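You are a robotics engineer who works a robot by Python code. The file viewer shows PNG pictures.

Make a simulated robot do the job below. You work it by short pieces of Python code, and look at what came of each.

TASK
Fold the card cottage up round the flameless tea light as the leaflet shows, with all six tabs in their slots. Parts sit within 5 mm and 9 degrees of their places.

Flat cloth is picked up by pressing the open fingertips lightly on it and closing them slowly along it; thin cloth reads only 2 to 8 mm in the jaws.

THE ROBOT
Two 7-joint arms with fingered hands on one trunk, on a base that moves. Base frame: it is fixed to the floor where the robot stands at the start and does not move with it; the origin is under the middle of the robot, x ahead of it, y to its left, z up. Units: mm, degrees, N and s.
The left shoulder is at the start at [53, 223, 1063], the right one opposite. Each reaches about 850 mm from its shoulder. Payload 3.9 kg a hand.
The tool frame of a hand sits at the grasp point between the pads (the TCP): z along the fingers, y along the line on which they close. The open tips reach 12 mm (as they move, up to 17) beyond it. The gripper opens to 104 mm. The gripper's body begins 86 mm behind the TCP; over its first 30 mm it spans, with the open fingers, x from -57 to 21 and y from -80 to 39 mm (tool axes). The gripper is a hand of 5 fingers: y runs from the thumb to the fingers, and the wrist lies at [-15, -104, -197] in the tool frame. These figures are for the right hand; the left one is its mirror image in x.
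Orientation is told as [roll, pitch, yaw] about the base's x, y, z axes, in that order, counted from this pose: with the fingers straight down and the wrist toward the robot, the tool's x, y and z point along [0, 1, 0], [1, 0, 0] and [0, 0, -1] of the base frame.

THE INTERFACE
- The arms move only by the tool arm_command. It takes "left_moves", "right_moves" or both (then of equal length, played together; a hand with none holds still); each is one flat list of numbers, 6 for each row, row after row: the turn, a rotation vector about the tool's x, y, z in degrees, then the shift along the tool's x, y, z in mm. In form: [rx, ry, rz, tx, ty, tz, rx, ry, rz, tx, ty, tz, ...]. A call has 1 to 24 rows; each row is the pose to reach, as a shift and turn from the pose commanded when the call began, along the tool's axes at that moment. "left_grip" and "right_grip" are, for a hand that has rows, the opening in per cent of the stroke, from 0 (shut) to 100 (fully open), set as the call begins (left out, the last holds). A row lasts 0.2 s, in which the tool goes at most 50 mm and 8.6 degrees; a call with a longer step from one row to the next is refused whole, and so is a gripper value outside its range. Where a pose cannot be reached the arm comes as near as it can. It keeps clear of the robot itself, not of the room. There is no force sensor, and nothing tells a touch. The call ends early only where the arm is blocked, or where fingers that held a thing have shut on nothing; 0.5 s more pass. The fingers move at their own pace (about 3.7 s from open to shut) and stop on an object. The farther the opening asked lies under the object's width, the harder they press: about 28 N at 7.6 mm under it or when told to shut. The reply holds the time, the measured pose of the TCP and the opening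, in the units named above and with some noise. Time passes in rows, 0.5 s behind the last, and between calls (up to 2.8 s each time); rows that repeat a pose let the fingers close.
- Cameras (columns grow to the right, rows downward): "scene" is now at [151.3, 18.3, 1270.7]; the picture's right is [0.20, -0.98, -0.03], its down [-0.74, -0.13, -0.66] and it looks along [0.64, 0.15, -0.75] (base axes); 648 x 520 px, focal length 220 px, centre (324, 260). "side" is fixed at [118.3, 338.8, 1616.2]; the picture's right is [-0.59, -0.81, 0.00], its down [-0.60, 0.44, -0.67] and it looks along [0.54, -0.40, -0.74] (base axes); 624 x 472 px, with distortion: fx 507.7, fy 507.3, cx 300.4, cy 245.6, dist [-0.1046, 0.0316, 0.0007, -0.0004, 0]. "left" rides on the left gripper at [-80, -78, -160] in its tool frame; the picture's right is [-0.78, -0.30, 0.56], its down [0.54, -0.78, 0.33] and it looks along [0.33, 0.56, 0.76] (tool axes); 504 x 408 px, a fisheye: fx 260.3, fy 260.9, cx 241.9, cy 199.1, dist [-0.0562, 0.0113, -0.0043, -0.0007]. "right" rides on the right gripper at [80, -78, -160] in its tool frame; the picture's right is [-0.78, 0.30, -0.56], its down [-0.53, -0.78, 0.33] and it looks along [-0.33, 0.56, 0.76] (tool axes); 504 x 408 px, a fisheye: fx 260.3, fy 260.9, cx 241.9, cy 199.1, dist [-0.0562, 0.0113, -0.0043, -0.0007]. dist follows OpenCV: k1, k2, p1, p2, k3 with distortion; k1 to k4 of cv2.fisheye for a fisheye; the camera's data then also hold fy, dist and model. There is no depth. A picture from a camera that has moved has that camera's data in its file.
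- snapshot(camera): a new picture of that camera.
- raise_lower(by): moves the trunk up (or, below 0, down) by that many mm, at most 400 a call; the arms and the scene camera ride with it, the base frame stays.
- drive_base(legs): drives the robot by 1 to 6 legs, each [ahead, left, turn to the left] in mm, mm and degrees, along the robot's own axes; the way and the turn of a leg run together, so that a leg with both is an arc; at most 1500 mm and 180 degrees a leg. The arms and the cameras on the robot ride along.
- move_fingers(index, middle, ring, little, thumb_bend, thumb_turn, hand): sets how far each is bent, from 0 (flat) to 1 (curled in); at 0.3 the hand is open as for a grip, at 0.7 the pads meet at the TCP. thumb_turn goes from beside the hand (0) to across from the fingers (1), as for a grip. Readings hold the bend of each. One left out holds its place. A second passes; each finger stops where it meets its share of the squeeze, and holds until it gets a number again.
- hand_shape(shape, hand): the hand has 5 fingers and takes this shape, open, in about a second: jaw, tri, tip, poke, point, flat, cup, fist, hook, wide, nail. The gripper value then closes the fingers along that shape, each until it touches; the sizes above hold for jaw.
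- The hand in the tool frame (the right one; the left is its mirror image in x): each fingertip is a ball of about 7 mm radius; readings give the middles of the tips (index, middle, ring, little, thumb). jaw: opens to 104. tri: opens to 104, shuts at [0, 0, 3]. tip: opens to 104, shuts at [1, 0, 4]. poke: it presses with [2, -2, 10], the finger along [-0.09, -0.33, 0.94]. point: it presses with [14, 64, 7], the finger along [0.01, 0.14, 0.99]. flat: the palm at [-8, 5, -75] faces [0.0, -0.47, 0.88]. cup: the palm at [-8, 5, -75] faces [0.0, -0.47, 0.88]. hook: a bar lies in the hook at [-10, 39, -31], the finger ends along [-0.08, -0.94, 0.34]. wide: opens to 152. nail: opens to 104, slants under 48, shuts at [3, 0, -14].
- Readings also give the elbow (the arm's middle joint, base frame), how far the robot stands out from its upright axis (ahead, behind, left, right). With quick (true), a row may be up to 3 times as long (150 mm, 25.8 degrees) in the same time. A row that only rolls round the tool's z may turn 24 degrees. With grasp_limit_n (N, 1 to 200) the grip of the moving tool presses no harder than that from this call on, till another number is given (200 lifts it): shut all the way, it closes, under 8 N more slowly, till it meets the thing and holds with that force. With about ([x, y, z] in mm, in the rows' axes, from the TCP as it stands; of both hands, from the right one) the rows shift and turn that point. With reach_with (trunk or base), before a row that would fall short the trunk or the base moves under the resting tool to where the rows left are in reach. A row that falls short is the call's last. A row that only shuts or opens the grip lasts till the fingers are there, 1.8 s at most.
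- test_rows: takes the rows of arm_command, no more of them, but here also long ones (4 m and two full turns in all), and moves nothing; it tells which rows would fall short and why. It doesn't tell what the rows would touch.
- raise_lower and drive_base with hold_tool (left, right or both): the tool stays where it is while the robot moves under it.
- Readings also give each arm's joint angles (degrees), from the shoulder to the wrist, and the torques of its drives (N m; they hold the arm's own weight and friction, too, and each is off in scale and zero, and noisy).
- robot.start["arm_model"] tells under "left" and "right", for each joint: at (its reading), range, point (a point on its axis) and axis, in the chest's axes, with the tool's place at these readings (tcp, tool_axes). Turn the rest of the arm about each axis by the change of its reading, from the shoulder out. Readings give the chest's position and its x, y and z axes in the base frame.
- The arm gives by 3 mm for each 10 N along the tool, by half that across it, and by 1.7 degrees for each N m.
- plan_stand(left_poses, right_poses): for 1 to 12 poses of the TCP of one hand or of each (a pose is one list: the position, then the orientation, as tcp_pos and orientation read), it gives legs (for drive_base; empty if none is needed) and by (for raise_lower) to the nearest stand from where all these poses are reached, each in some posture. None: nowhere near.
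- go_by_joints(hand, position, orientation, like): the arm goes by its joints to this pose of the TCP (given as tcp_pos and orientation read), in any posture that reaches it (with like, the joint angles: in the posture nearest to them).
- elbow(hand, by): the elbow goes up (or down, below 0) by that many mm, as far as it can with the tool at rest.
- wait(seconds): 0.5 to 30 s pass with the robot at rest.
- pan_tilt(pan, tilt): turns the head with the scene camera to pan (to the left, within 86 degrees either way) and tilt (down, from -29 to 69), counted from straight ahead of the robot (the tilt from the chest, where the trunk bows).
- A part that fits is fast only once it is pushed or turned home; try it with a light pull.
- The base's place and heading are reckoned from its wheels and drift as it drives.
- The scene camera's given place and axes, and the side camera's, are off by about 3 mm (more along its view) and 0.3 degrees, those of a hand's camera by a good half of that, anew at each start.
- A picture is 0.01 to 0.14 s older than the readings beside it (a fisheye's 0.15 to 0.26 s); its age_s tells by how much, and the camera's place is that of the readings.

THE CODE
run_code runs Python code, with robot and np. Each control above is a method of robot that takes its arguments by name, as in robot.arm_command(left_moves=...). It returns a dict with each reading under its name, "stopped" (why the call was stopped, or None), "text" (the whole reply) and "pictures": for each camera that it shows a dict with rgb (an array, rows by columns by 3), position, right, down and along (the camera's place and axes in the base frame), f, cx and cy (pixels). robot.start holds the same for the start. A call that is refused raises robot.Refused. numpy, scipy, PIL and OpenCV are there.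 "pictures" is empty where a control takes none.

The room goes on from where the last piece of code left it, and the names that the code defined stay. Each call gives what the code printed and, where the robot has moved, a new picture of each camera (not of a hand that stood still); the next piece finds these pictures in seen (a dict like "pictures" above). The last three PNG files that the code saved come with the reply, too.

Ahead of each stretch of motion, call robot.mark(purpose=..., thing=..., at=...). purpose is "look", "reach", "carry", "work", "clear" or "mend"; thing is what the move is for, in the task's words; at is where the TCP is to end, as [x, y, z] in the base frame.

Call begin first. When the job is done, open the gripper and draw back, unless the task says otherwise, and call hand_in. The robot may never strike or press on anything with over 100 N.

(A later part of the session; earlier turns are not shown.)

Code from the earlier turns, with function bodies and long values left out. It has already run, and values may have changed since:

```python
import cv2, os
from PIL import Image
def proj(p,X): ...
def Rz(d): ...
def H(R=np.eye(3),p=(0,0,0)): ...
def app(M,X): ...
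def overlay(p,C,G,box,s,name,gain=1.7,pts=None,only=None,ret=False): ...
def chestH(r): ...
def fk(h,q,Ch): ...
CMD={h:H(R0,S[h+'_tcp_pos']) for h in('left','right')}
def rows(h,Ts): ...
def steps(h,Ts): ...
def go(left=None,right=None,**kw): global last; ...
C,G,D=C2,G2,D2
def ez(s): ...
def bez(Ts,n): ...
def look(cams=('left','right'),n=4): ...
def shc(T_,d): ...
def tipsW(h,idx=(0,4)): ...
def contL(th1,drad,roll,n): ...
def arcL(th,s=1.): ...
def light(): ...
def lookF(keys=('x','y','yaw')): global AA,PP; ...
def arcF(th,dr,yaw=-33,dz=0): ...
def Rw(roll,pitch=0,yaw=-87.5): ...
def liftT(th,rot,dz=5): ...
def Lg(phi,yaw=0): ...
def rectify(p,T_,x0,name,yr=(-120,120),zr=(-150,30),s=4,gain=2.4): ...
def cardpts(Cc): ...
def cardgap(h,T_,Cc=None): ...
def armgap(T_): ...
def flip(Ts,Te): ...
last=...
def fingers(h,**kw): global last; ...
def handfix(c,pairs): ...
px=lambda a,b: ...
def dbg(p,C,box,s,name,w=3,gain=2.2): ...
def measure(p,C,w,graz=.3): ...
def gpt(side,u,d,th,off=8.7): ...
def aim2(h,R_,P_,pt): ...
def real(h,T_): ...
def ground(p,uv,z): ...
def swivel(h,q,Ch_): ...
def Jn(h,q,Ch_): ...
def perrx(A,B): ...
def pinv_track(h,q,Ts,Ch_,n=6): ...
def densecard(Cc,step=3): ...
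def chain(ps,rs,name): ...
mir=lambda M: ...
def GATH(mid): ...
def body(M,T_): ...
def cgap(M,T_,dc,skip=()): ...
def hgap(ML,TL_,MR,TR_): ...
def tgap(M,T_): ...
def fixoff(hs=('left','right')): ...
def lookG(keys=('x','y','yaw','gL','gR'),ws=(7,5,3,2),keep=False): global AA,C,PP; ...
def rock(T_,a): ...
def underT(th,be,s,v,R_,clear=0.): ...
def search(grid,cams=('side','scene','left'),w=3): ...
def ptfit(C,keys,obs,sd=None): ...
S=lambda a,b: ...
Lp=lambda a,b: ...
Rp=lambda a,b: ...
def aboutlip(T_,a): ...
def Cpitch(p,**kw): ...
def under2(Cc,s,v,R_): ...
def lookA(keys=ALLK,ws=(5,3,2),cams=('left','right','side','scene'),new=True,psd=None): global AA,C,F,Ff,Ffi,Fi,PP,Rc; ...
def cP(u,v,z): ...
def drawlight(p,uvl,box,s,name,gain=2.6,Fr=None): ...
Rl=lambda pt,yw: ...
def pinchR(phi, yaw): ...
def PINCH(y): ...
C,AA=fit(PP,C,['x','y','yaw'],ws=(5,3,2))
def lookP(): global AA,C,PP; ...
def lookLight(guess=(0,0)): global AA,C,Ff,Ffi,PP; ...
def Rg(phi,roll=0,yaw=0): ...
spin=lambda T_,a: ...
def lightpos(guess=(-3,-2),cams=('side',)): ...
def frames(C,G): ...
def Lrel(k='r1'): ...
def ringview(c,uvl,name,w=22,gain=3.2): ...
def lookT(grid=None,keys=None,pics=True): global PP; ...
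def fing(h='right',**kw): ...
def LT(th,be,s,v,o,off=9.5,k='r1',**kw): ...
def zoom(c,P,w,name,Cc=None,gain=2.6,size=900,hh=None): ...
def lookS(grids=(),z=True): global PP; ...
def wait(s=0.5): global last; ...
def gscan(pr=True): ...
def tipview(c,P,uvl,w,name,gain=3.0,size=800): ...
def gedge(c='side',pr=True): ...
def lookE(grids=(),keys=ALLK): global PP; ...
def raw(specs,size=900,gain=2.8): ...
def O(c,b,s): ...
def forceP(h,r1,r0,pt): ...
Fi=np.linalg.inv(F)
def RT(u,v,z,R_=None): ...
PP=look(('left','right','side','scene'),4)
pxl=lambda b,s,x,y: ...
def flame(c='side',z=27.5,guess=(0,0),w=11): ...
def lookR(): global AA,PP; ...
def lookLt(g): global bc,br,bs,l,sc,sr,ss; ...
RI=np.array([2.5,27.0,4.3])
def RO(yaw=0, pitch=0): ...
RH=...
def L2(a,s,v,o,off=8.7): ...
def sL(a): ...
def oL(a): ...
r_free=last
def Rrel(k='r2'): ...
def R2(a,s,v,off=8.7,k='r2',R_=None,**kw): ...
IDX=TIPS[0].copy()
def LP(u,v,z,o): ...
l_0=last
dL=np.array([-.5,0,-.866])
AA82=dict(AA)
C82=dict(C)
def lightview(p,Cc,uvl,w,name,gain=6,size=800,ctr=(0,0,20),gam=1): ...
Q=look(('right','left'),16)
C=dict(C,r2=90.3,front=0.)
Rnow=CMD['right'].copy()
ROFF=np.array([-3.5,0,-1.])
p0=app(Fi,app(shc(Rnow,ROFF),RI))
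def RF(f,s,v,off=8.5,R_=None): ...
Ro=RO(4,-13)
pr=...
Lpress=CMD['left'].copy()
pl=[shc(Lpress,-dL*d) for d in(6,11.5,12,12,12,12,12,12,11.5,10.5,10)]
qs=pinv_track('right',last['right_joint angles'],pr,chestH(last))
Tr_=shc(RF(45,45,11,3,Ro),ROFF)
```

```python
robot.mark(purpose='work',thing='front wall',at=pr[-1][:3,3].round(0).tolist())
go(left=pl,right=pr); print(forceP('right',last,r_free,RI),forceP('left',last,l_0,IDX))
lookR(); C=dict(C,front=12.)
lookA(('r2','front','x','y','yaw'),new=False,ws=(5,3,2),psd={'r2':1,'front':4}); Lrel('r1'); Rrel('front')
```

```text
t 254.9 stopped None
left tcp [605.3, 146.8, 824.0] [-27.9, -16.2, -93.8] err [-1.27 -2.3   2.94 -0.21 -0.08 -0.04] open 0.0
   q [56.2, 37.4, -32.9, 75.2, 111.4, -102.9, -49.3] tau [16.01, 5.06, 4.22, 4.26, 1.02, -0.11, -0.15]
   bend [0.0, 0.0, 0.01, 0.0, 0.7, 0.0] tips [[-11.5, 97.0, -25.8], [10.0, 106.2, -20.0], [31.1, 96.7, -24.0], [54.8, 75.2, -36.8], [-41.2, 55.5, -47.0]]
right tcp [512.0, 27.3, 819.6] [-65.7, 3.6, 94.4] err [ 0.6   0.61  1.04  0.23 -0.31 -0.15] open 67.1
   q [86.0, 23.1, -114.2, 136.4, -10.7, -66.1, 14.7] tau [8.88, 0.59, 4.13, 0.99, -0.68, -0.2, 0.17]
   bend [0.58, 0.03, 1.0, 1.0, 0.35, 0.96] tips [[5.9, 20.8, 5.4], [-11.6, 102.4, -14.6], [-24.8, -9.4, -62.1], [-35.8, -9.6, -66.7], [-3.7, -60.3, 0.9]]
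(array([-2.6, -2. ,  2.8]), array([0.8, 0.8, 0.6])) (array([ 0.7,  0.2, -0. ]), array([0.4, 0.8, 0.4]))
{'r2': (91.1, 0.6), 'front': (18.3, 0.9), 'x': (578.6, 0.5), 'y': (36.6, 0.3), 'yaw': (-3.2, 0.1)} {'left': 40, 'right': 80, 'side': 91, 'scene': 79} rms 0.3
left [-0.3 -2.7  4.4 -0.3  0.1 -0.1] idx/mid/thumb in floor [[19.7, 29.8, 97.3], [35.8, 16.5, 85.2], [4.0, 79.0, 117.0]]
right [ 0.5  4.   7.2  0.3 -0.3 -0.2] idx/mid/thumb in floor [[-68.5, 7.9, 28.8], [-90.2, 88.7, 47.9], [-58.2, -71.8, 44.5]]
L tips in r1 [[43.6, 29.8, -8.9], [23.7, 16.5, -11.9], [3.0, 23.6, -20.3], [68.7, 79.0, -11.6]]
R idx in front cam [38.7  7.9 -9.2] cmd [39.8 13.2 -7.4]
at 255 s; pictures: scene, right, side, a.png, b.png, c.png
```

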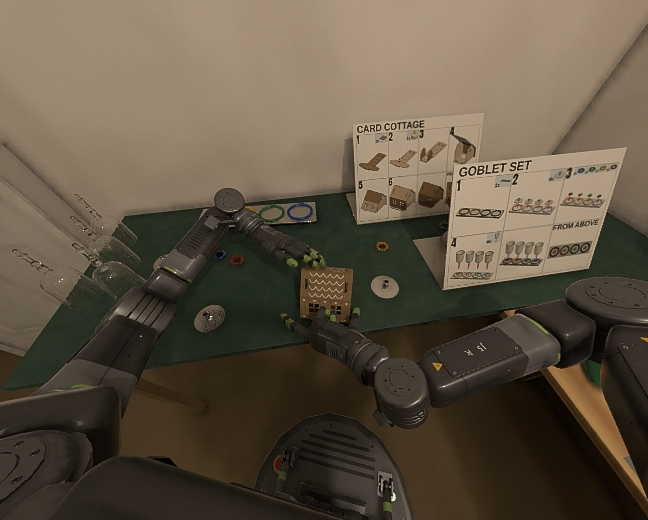

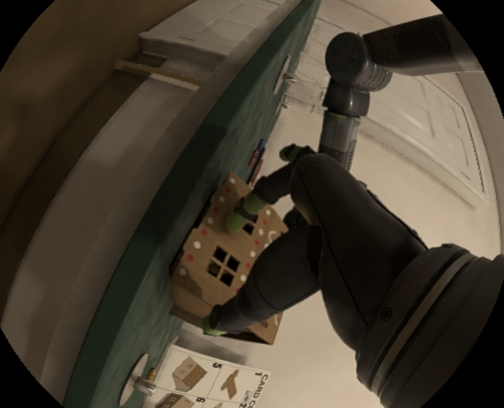

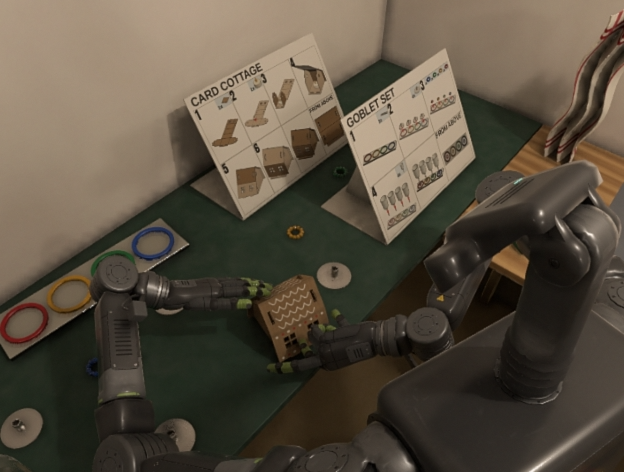

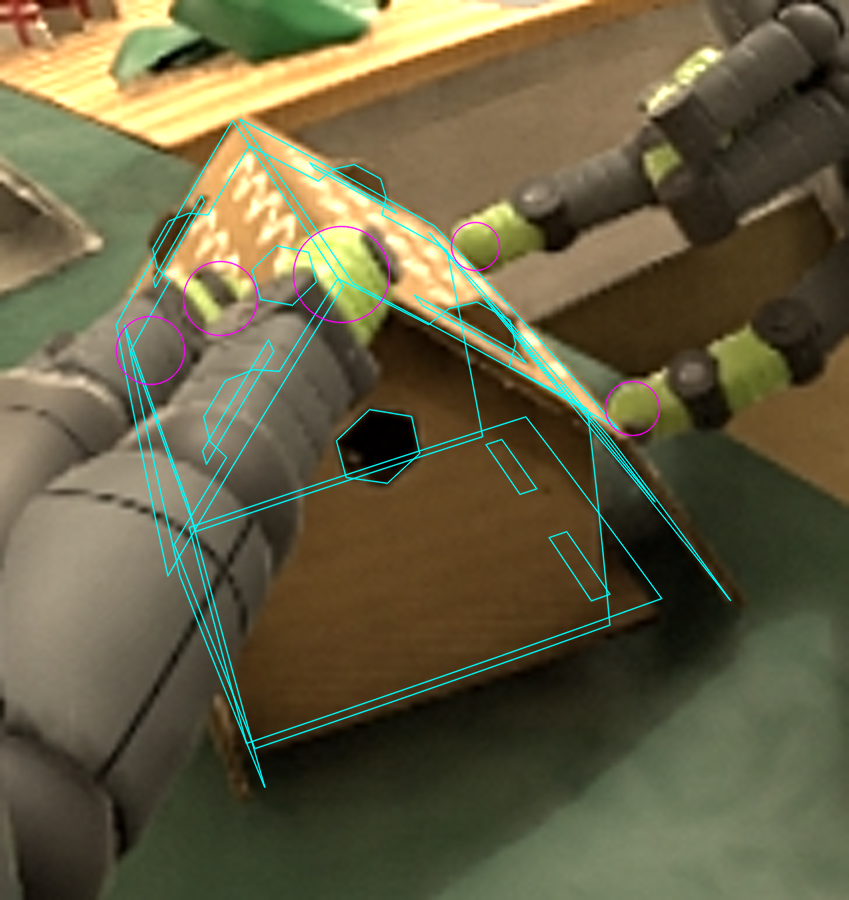

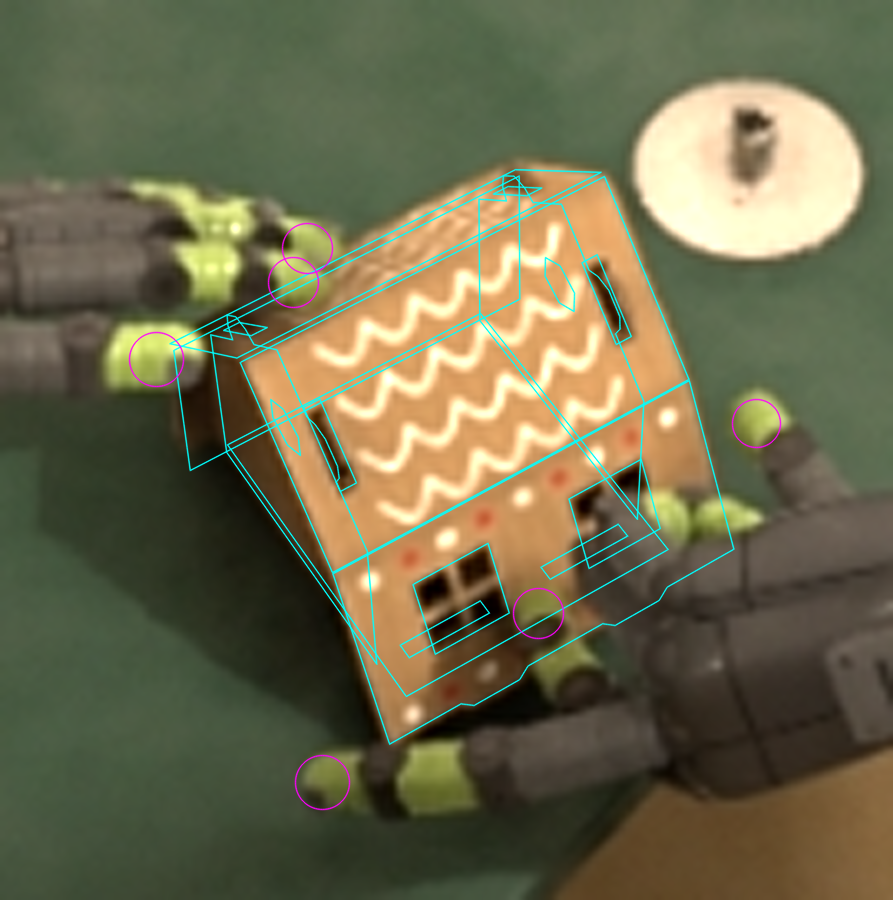

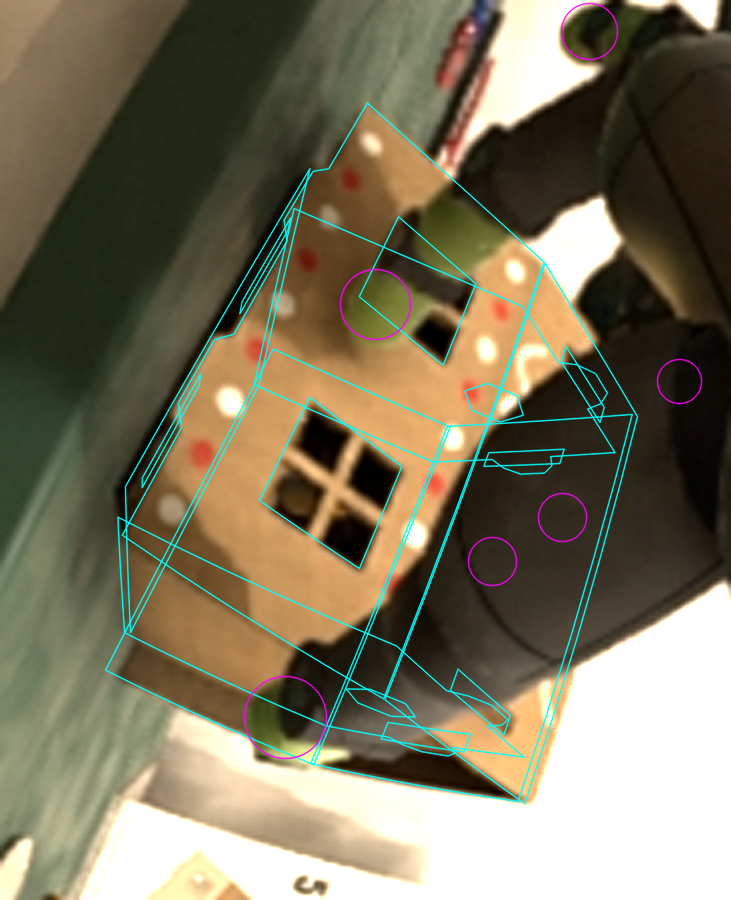

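```python
Csave=dict(C)
for p_ in(-3,3):
    C=dict(Csave,pitch=p_,onlip=1,x=580.)
    lookA(('r2','front','x','y','yaw','pitch'),new=False,ws=(4,3,2),psd={'r2':1,'front':4}); Lrel('r1'); Rrel('front')
    if p_==-3: Cm=dict(C)
C=Cm; lookA(('r2','front','x','y','yaw','pitch','back','r1'),new=False,ws=(3,2),psd={'r2':1,'front':4})
```

```text
{'r2': (91.8, 0.4), 'front': (15.0, 0.8), 'x': (580.8, 0.4), 'y': (36.8, 0.2), 'yaw': (-3.1, 0.1), 'pitch': (-2.4, 0.2)} {'left': 45, 'right': 90, 'side': 112, 'scene': 79} rms 0.27
left [-1.1 -5.4  5.  -0.5  0.  -0. ] idx/mid/thumb in floor [[20.9, 27.0, 94.9], [36.5, 13.7, 82.2], [6.0, 76.2, 115.1]]
right [ 0.3  4.2  7.3  0.2 -0.4 -0.2] idx/mid/thumb in floor [[-69.6, 7.9, 29.5], [-90.5, 88.7, 49.3], [-58.8, -71.7, 44.8]]
L tips in r1 [[41.0, 27.0, -8.1], [21.1, 13.7, -10.3], [0.0, 20.7, -17.8], [65.9, 76.2, -11.7]]
R idx in front cam [39.   7.9 -9.5] cmd [39.9 13.  -7.5]
{'r2': (90.9, 0.6), 'front': (15.1, 0.9), 'x': (581.5, 0.4), 'y': (36.8, 0.3), 'yaw': (-3.1, 0.1), 'pitch': (-2.4, 0.2)} {'left': 44, 'right': 60, 'side': 117, 'scene': 79} rms 0.29
left [-0.4 -5.3  5.  -0.5  0.  -0. ] idx/mid/thumb in floor [[20.9, 27.0, 94.9], [36.5, 13.6, 82.3], [6.0, 76.2, 115.1]]
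right [-2.1  4.4  4.4  0.1 -0.3 -0.2] idx/mid/thumb in floor [[-72.9, 7.8, 26.7], [-93.7, 88.7, 46.4], [-62.1, -71.8, 42.0]]
L tips in r1 [[41.1, 27.0, -8.1], [21.1, 13.6, -10.3], [0.1, 20.7, -17.9], [65.9, 76.2, -11.7]]
R idx in front cam [43.4  7.8 -9.5] cmd [40.6 12.9 -6.6]
{'r2': (91.1, 0.7), 'front': (15.0, 0.8), 'x': (582.5, 0.5), 'y': (36.7, 0.2), 'yaw': (-3.0, 0.1), 'pitch': (-2.4, 0.2), 'back': (91.2, 0.6), 'r1': (43.8, 0.8)} {'left': 48, 'right': 83, 'side': 124, 'scene': 79} rms 0.26
left [ 0.  -7.   4.  -0.4  0.  -0.1] idx/mid/thumb in floor [[20.2, 25.3, 93.8], [35.8, 11.9, 81.1], [5.5, 74.5, 114.1]]
right [ 0.   4.   7.3  0.2 -0.4 -0.2] idx/mid/thumb in floor [[-71.7, 7.8, 29.6], [-92.3, 88.7, 49.4], [-61.0, -71.8, 44.9]]
at 255 s; pictures: a.png, b.png, c.png
```

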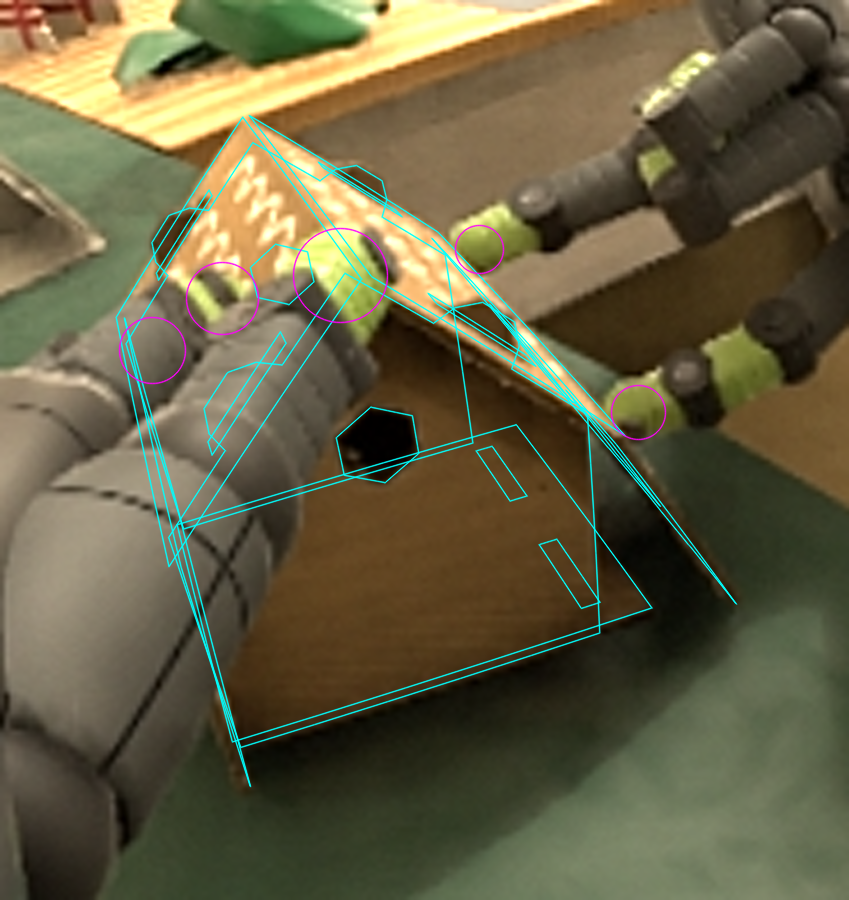

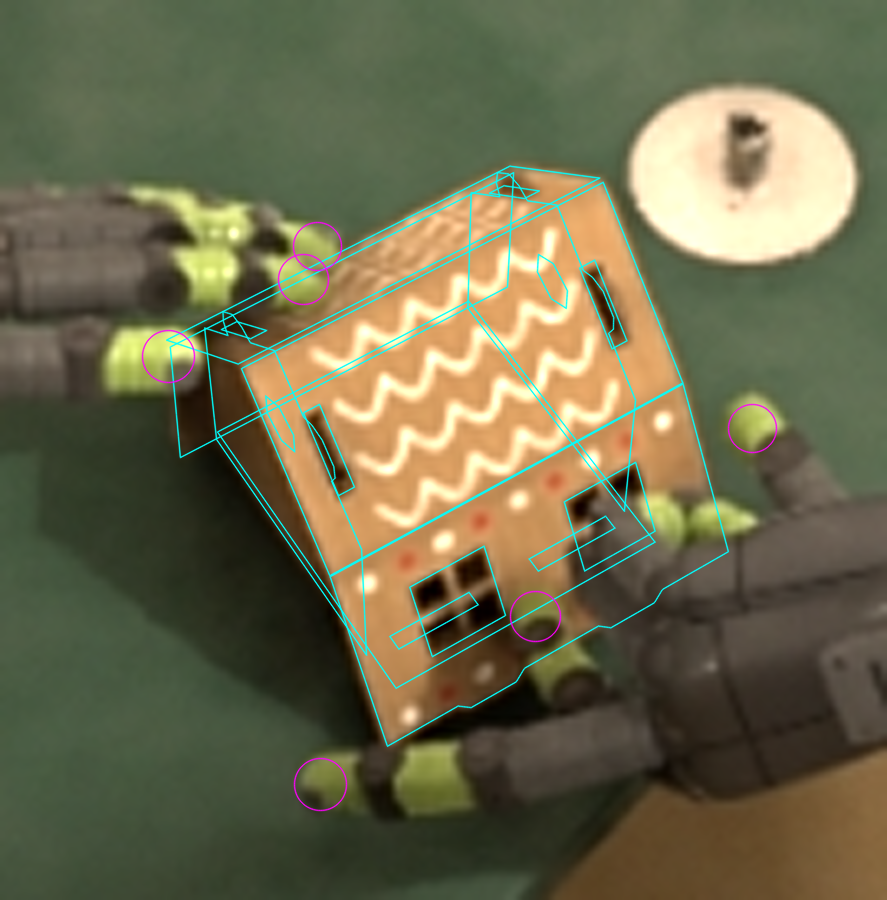

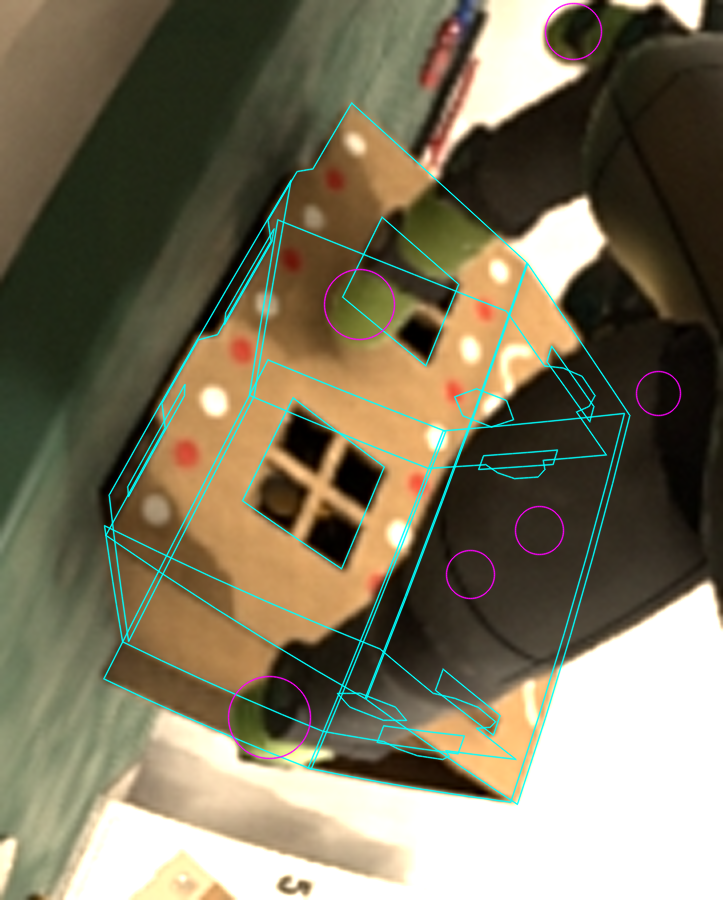

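```python
tipW=np.mean([app(frames(Cm,G)['floor'],[-69.6,7.9,29.5]),tipsW('right',(0,))[0]],0)
C=dict(C,x=581.5,y=36.8,yaw=-3.1,pitch=0.,onlip=0,z=785.57,back=90.,r1=44.8,r2=90.6); Rc=Rz(C['yaw']); F=H(Rc,(C['x'],C['y'],785.57)); Fi=np.linalg.inv(F)
RI=np.array([2.5,21.0,5.4]); ROFF=app(Fi,tipW)-app(Fi,app(CMD['right'],RI)); print(ROFF)
p0=app(Fi,tipW); p1=app(Fi,app(frames(dict(C,front=29.),G)['front'],[37.5,8,-8.5])); print(p0,p1,app(np.linalg.inv(frames(dict(C,front=14.),G)['front']),tipW))
L0=CMD['left'].copy(); fr=ez(np.arange(1,7)/6); fl=np.r_[ez(np.arange(1,5)/4),1,1]
pr=[RT(*(p0+(p1-p0)*np.array([f,f,f**1.3]))) for f in fr]; pl=[shc(L0,np.array([2,0,-11.])*f) for f in fl]
robot.mark(purpose='work',thing='front wall',at=pr[-1][:3,3].round(0).tolist())
go(left=pl,right=pr); print(forceP('right',last,r_free,RI),forceP('left',last,l_0,IDX))
lookR(); C=dict(C,front=28.,onlip=1,pitch=-.5)
lookA(('r2','front','x','y','yaw','pitch'),new=False,ws=(5,3,2),psd={'r2':1,'front':4}); Lrel('r1'); Rrel('front')
```

```text
[-3.29  0.63  1.83]
[-71.66   7.72  28.92] [-61.91   8.    26.01] [40.89  7.72 -8.38]
t 256.6 stopped None
left tcp [608.8, 146.8, 815.5] [-28.1, -17.0, -93.2] err [ 0.24 -2.19  5.44 -0.99  0.16  0.5 ] open 0.0
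   q [55.7, 36.8, -32.8, 73.4, 111.1, -102.4, -51.0] tau [13.82, 4.64, 2.65, 3.65, 0.16, -0.96, -0.29]
   bend [0.0, 0.0, 0.01, 0.0, 0.7, 0.0] tips [[-12.0, 98.6, -27.6], [11.6, 107.2, -19.9], [31.1, 96.7, -24.0], [54.8, 75.2, -36.8], [-41.2, 55.5, -47.0]]
right tcp [519.8, 26.8, 816.7] [-65.6, 3.5, 94.6] err [-1.35  0.37  1.04  0.32 -0.21  0.04] open 66.9
   q [86.2, 23.6, -114.0, 134.9, -10.6, -64.0, 14.8] tau [9.4, 0.86, 4.79, 0.36, -0.83, -0.48, 0.16]
   bend [0.58, 0.03, 1.0, 1.0, 0.35, 0.96] tips [[5.9, 20.4, 5.4], [-11.6, 102.4, -14.6], [-24.8, -9.4, -62.1], [-35.8, -9.6, -66.7], [-3.7, -60.3, 0.9]]
(array([-4.3, -1.9,  2.6]), array([0.8, 0.8, 0.6])) (array([ 3.2, -0.8,  4.1]), array([0.4, 0.8, 0.4]))
{'r2': (90.4, 0.5), 'front': (26.3, 0.9), 'x': (582.0, 0.7), 'y': (36.5, 0.3), 'yaw': (-3.5, 0.1), 'pitch': (-0.0, 0.4)} {'left': 32, 'right': 78, 'side': 89, 'scene': 79} rms 0.27
left [ 0.3 -6.6  6.5 -1.1  0.2  0.5] idx/mid/thumb in floor [[20.2, 25.9, 91.8], [37.4, 12.5, 77.3], [3.3, 76.1, 108.6]]
right [-1.8  4.4  7.9  0.1 -0.3 -0.1] idx/mid/thumb in floor [[-64.4, 7.6, 26.6], [-86.9, 88.7, 45.5], [-53.6, -71.5, 42.4]]
L tips in r1 [[39.4, 25.9, -5.5], [16.9, 12.5, -7.5], [-2.5, 21.0, -15.1], [63.2, 76.1, -5.4]]
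R idx in front cam [38.2  7.6 -9. ] cmd [38.8  7.3 -3.3]
at 257 s; pictures: scene, right, left, side, a.png, b.png, c.png
```

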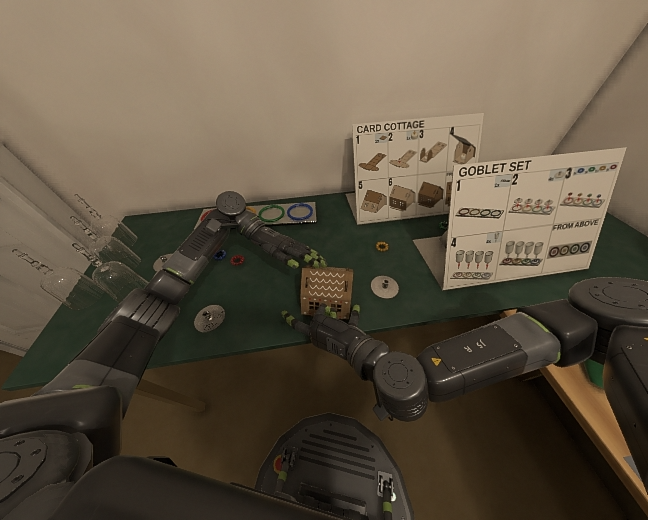

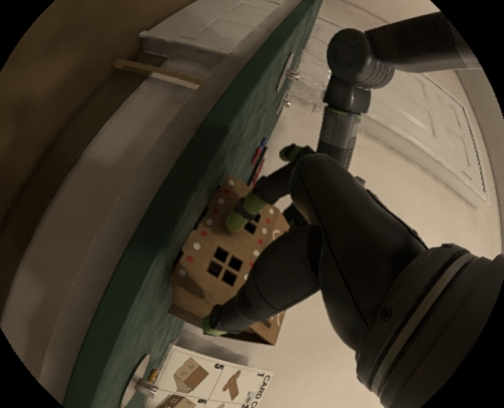

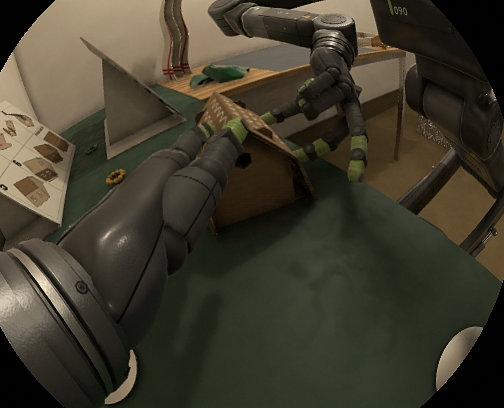

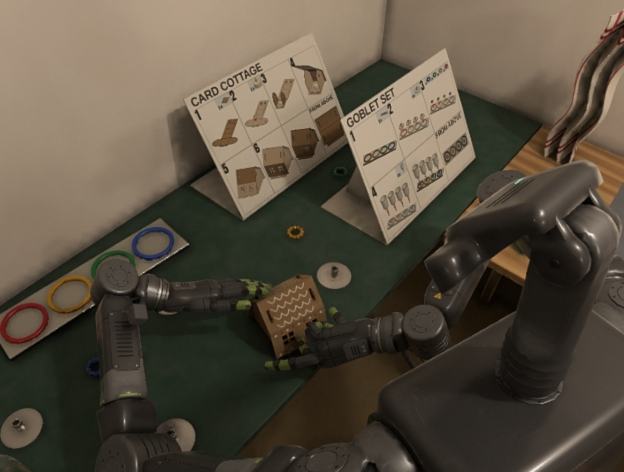

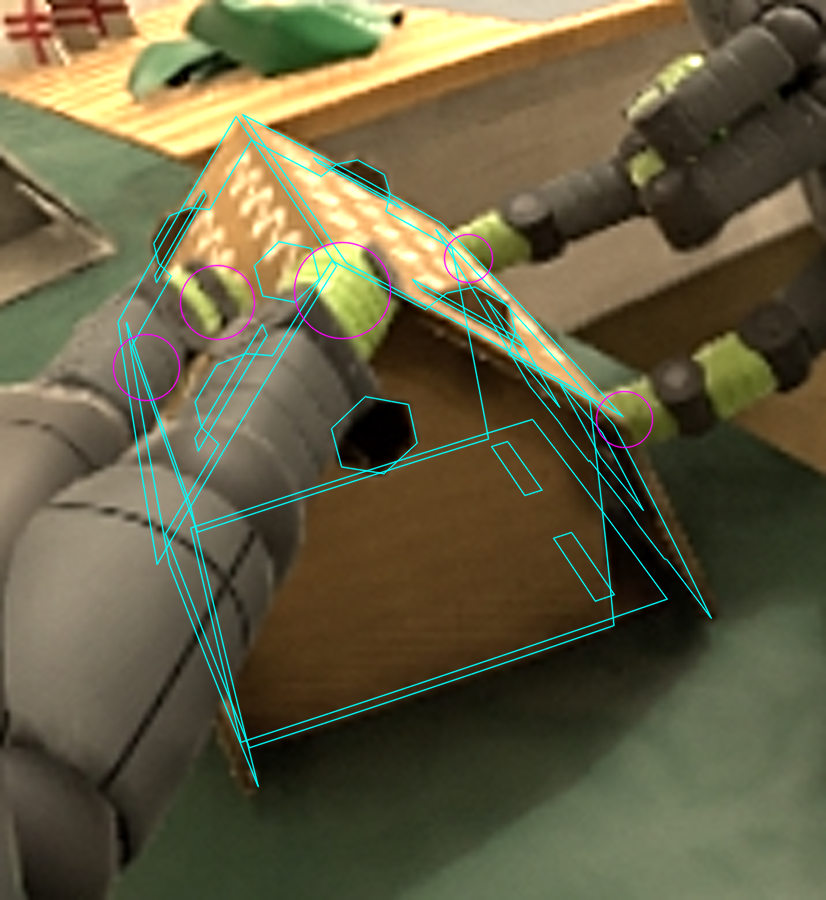

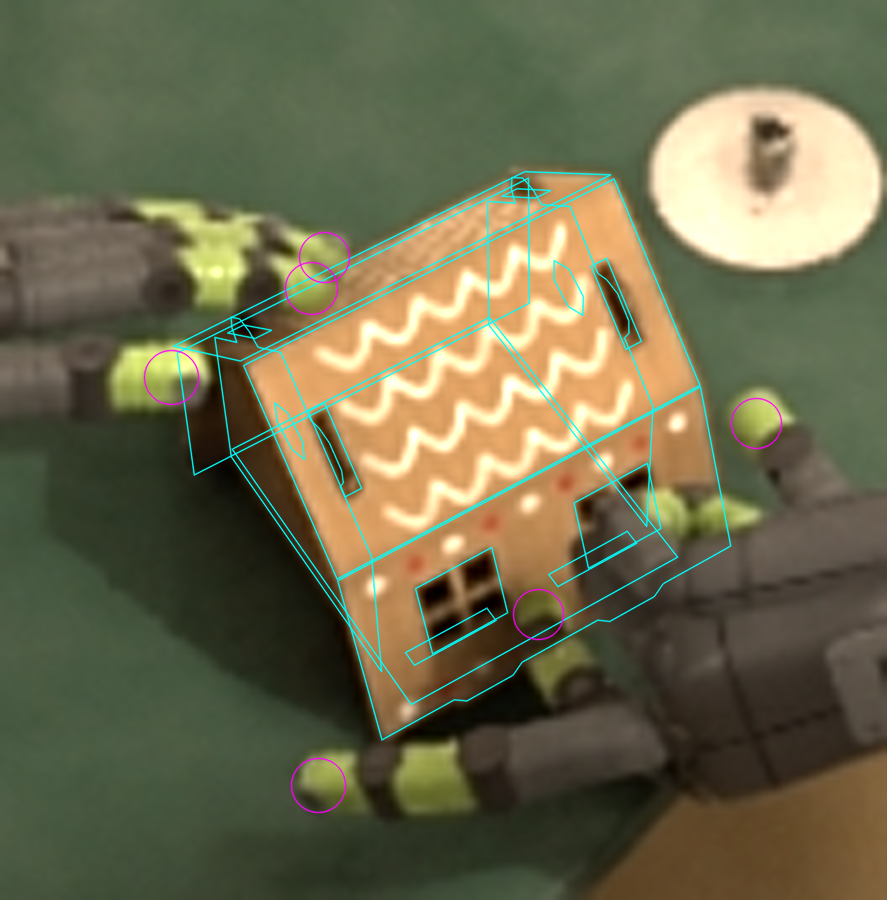

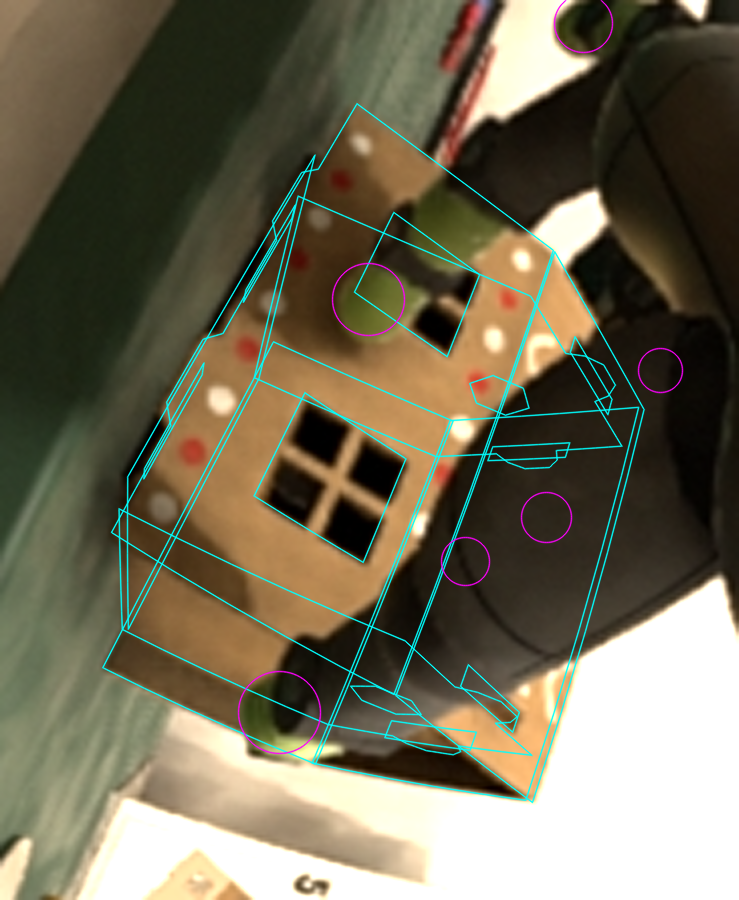

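```python
L0=CMD['left'].copy(); R0_=CMD['right'].copy(); fr=ez(np.arange(1,6)/5); fl=np.r_[ez(np.arange(1,4)/3),1,1]
pr=[shc(R0_,np.array([8.,0.5,-2.])*f) for f in fr]; pl=[shc(L0,np.array([-.5,0,-4.5])*f) for f in fl]
robot.mark(purpose='work',thing='front wall tabs into the floor slots',at=pr[-1][:3,3].round(0).tolist())
go(left=pl,right=pr); print(forceP('right',last,r_free,RI),forceP('left',last,l_0,IDX))
lookR(); C=dict(C,front=35.,pitch=-.3)
lookA(('r2','front','x','y','yaw','pitch'),new=False,ws=(5,3,2),psd={'r2':1,'front':5}); Lrel('r1'); Rrel('front')
```

```text
t 258.1 stopped None
left tcp [608.2, 145.3, 814.5] [-28.2, -18.0, -92.7] err [ 0.14 -3.72  8.94 -1.99  0.3   0.97] open 0.0
   q [55.3, 36.7, -32.4, 72.8, 111.5, -102.1, -51.6] tau [10.57, 4.91, 0.15, 3.41, -1.33, -1.72, -0.36]
   bend [0.0, 0.0, 0.01, 0.0, 0.7, 0.0] tips [[-11.6, 98.2, -27.3], [12.1, 106.3, -18.9], [31.1, 96.7, -24.0], [54.8, 75.2, -36.8], [-41.2, 55.5, -47.0]]
right tcp [523.5, 27.4, 816.1] [-65.4, 3.4, 95.0] err [-5.67  0.95  2.44  0.4   0.    0.43] open 66.1
   q [86.3, 24.0, -113.8, 134.1, -10.4, -62.2, 14.9] tau [11.15, 2.73, 5.42, -1.62, -0.99, -1.28, 0.03]
   bend [0.59, 0.03, 1.0, 1.0, 0.35, 0.96] tips [[6.5, 19.7, 5.2], [-11.6, 102.4, -14.6], [-24.8, -9.4, -62.1], [-35.8, -9.6, -66.7], [-3.7, -60.3, 0.9]]
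(array([-8.6, -1.3,  2.9]), array([0.8, 0.8, 0.6])) (array([ 5.5, -0.4, 10.7]), array([0.4, 0.8, 0.3]))
{'r2': (91.0, 0.5), 'front': (31.3, 0.8), 'x': (580.5, 0.5), 'y': (36.9, 0.3), 'yaw': (-3.3, 0.1), 'pitch': (0.5, 0.3)} {'left': 31, 'right': 71, 'side': 102, 'scene': 90} rms 0.27
left [-0.1 -6.3 11.  -2.1  0.3  0.9] idx/mid/thumb in floor [[20.9, 27.0, 92.4], [38.1, 13.6, 77.4], [3.6, 77.2, 108.8]]
right [-6.9  5.5  9.   0.3 -0.2  0.5] idx/mid/thumb in floor [[-60.7, 8.0, 24.4], [-83.5, 89.6, 43.7], [-49.1, -70.3, 40.4]]
L tips in r1 [[39.3, 27.0, -6.5], [16.5, 13.6, -8.1], [-2.0, 21.5, -16.7], [63.1, 77.2, -5.7]]
R idx in front cam [38.2  8.  -9.1] cmd [38.7  7.6  2.3]
at 258 s; pictures: scene, right, side, a.png, b.png, c.png
```

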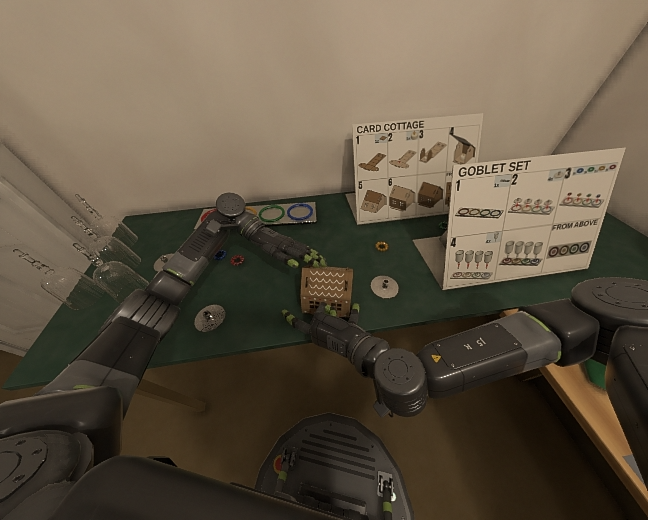

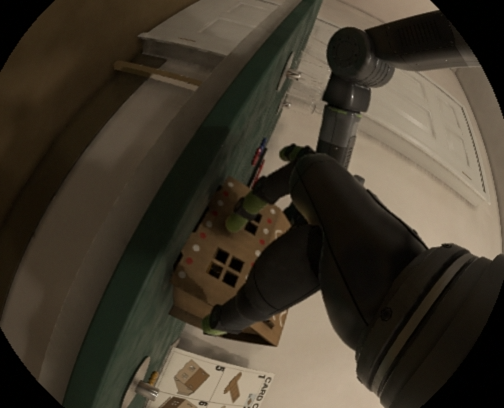

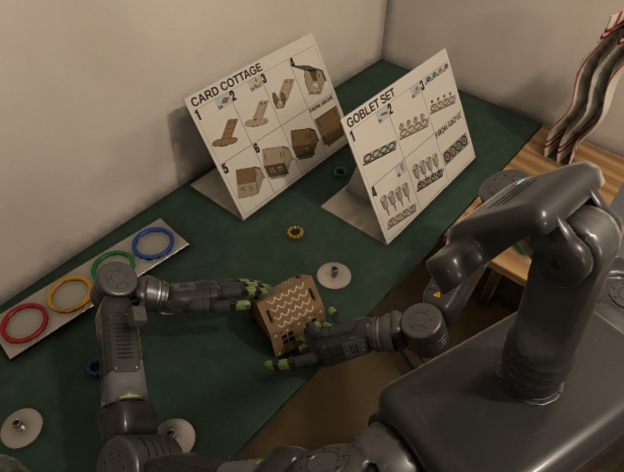

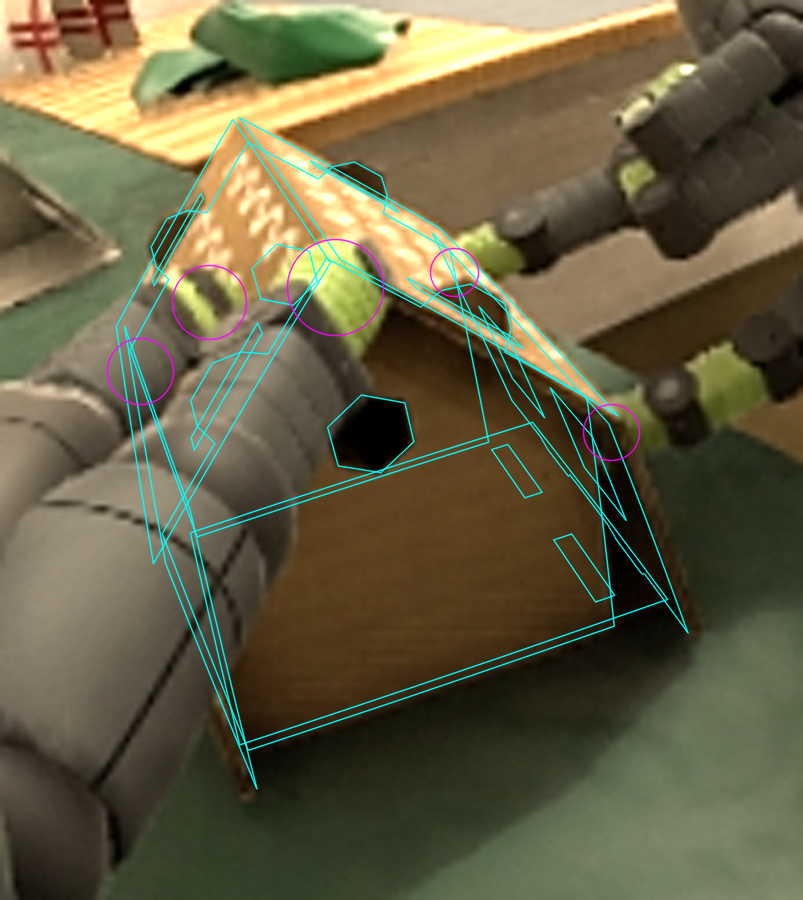

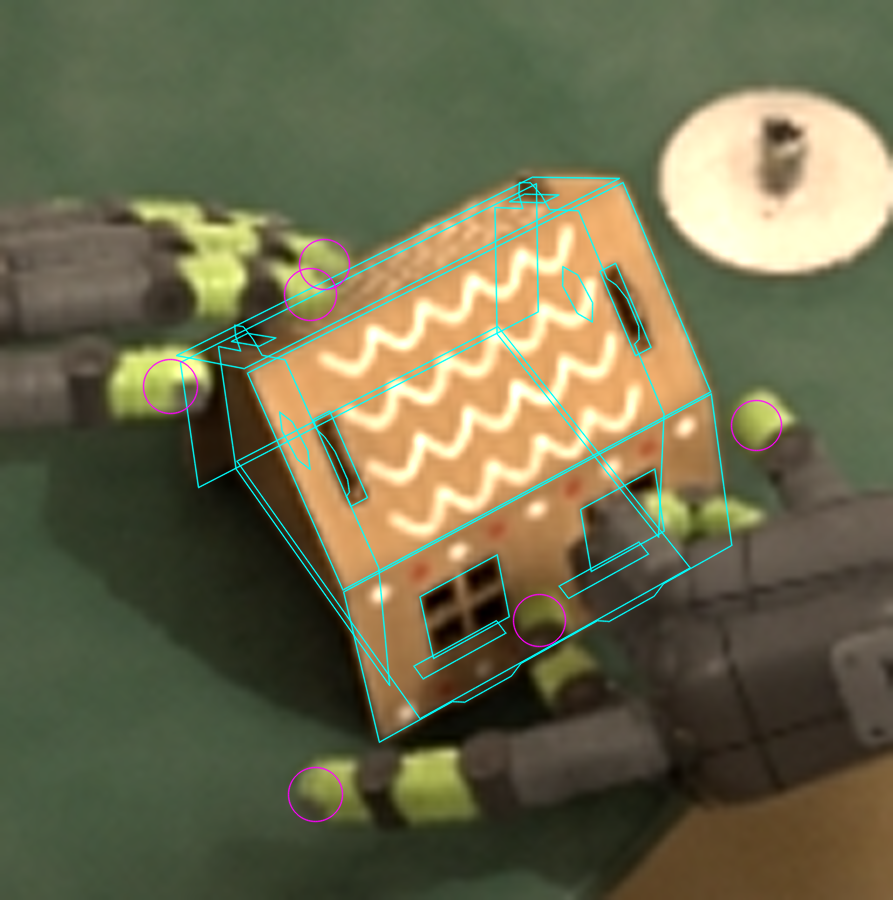

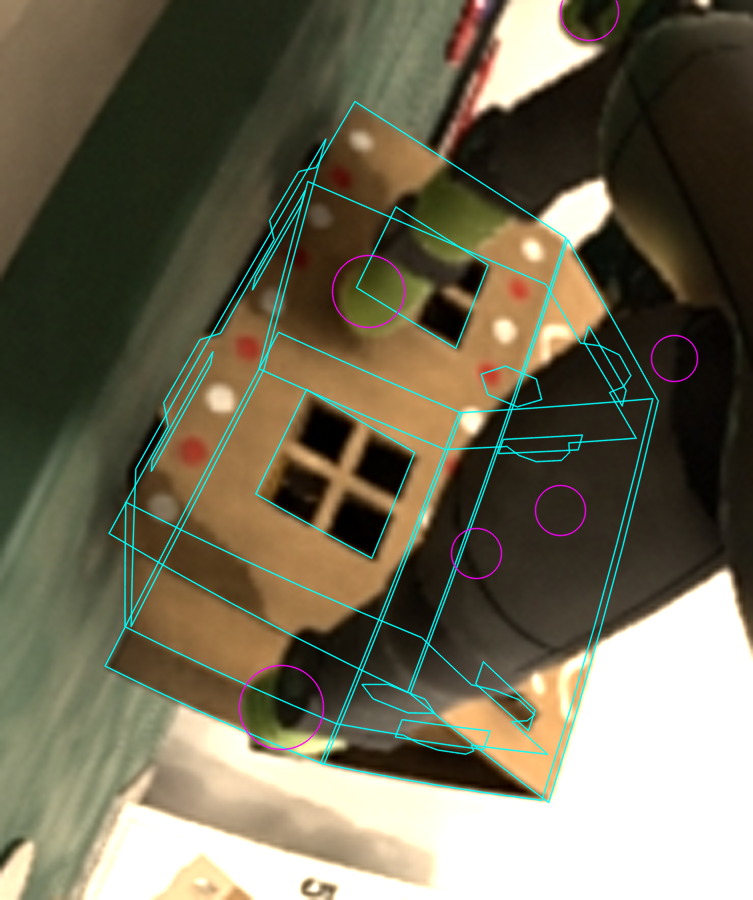

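```python
PP.update(look(('right','left','side','scene'),16))
raw([('right',[-57,-10,3],58),('left',[-52,45,10],28),('side',[-57,15,5],26)],size=1000,gain=5)
```

```text
right (140, 168, 256, 284) 8.620689655172415
left (278, 160, 334, 216) 17.857142857142858
side (268, 319, 320, 371) 19.23076923076923
at 258 s; pictures: a.png, b.png, c.png
```

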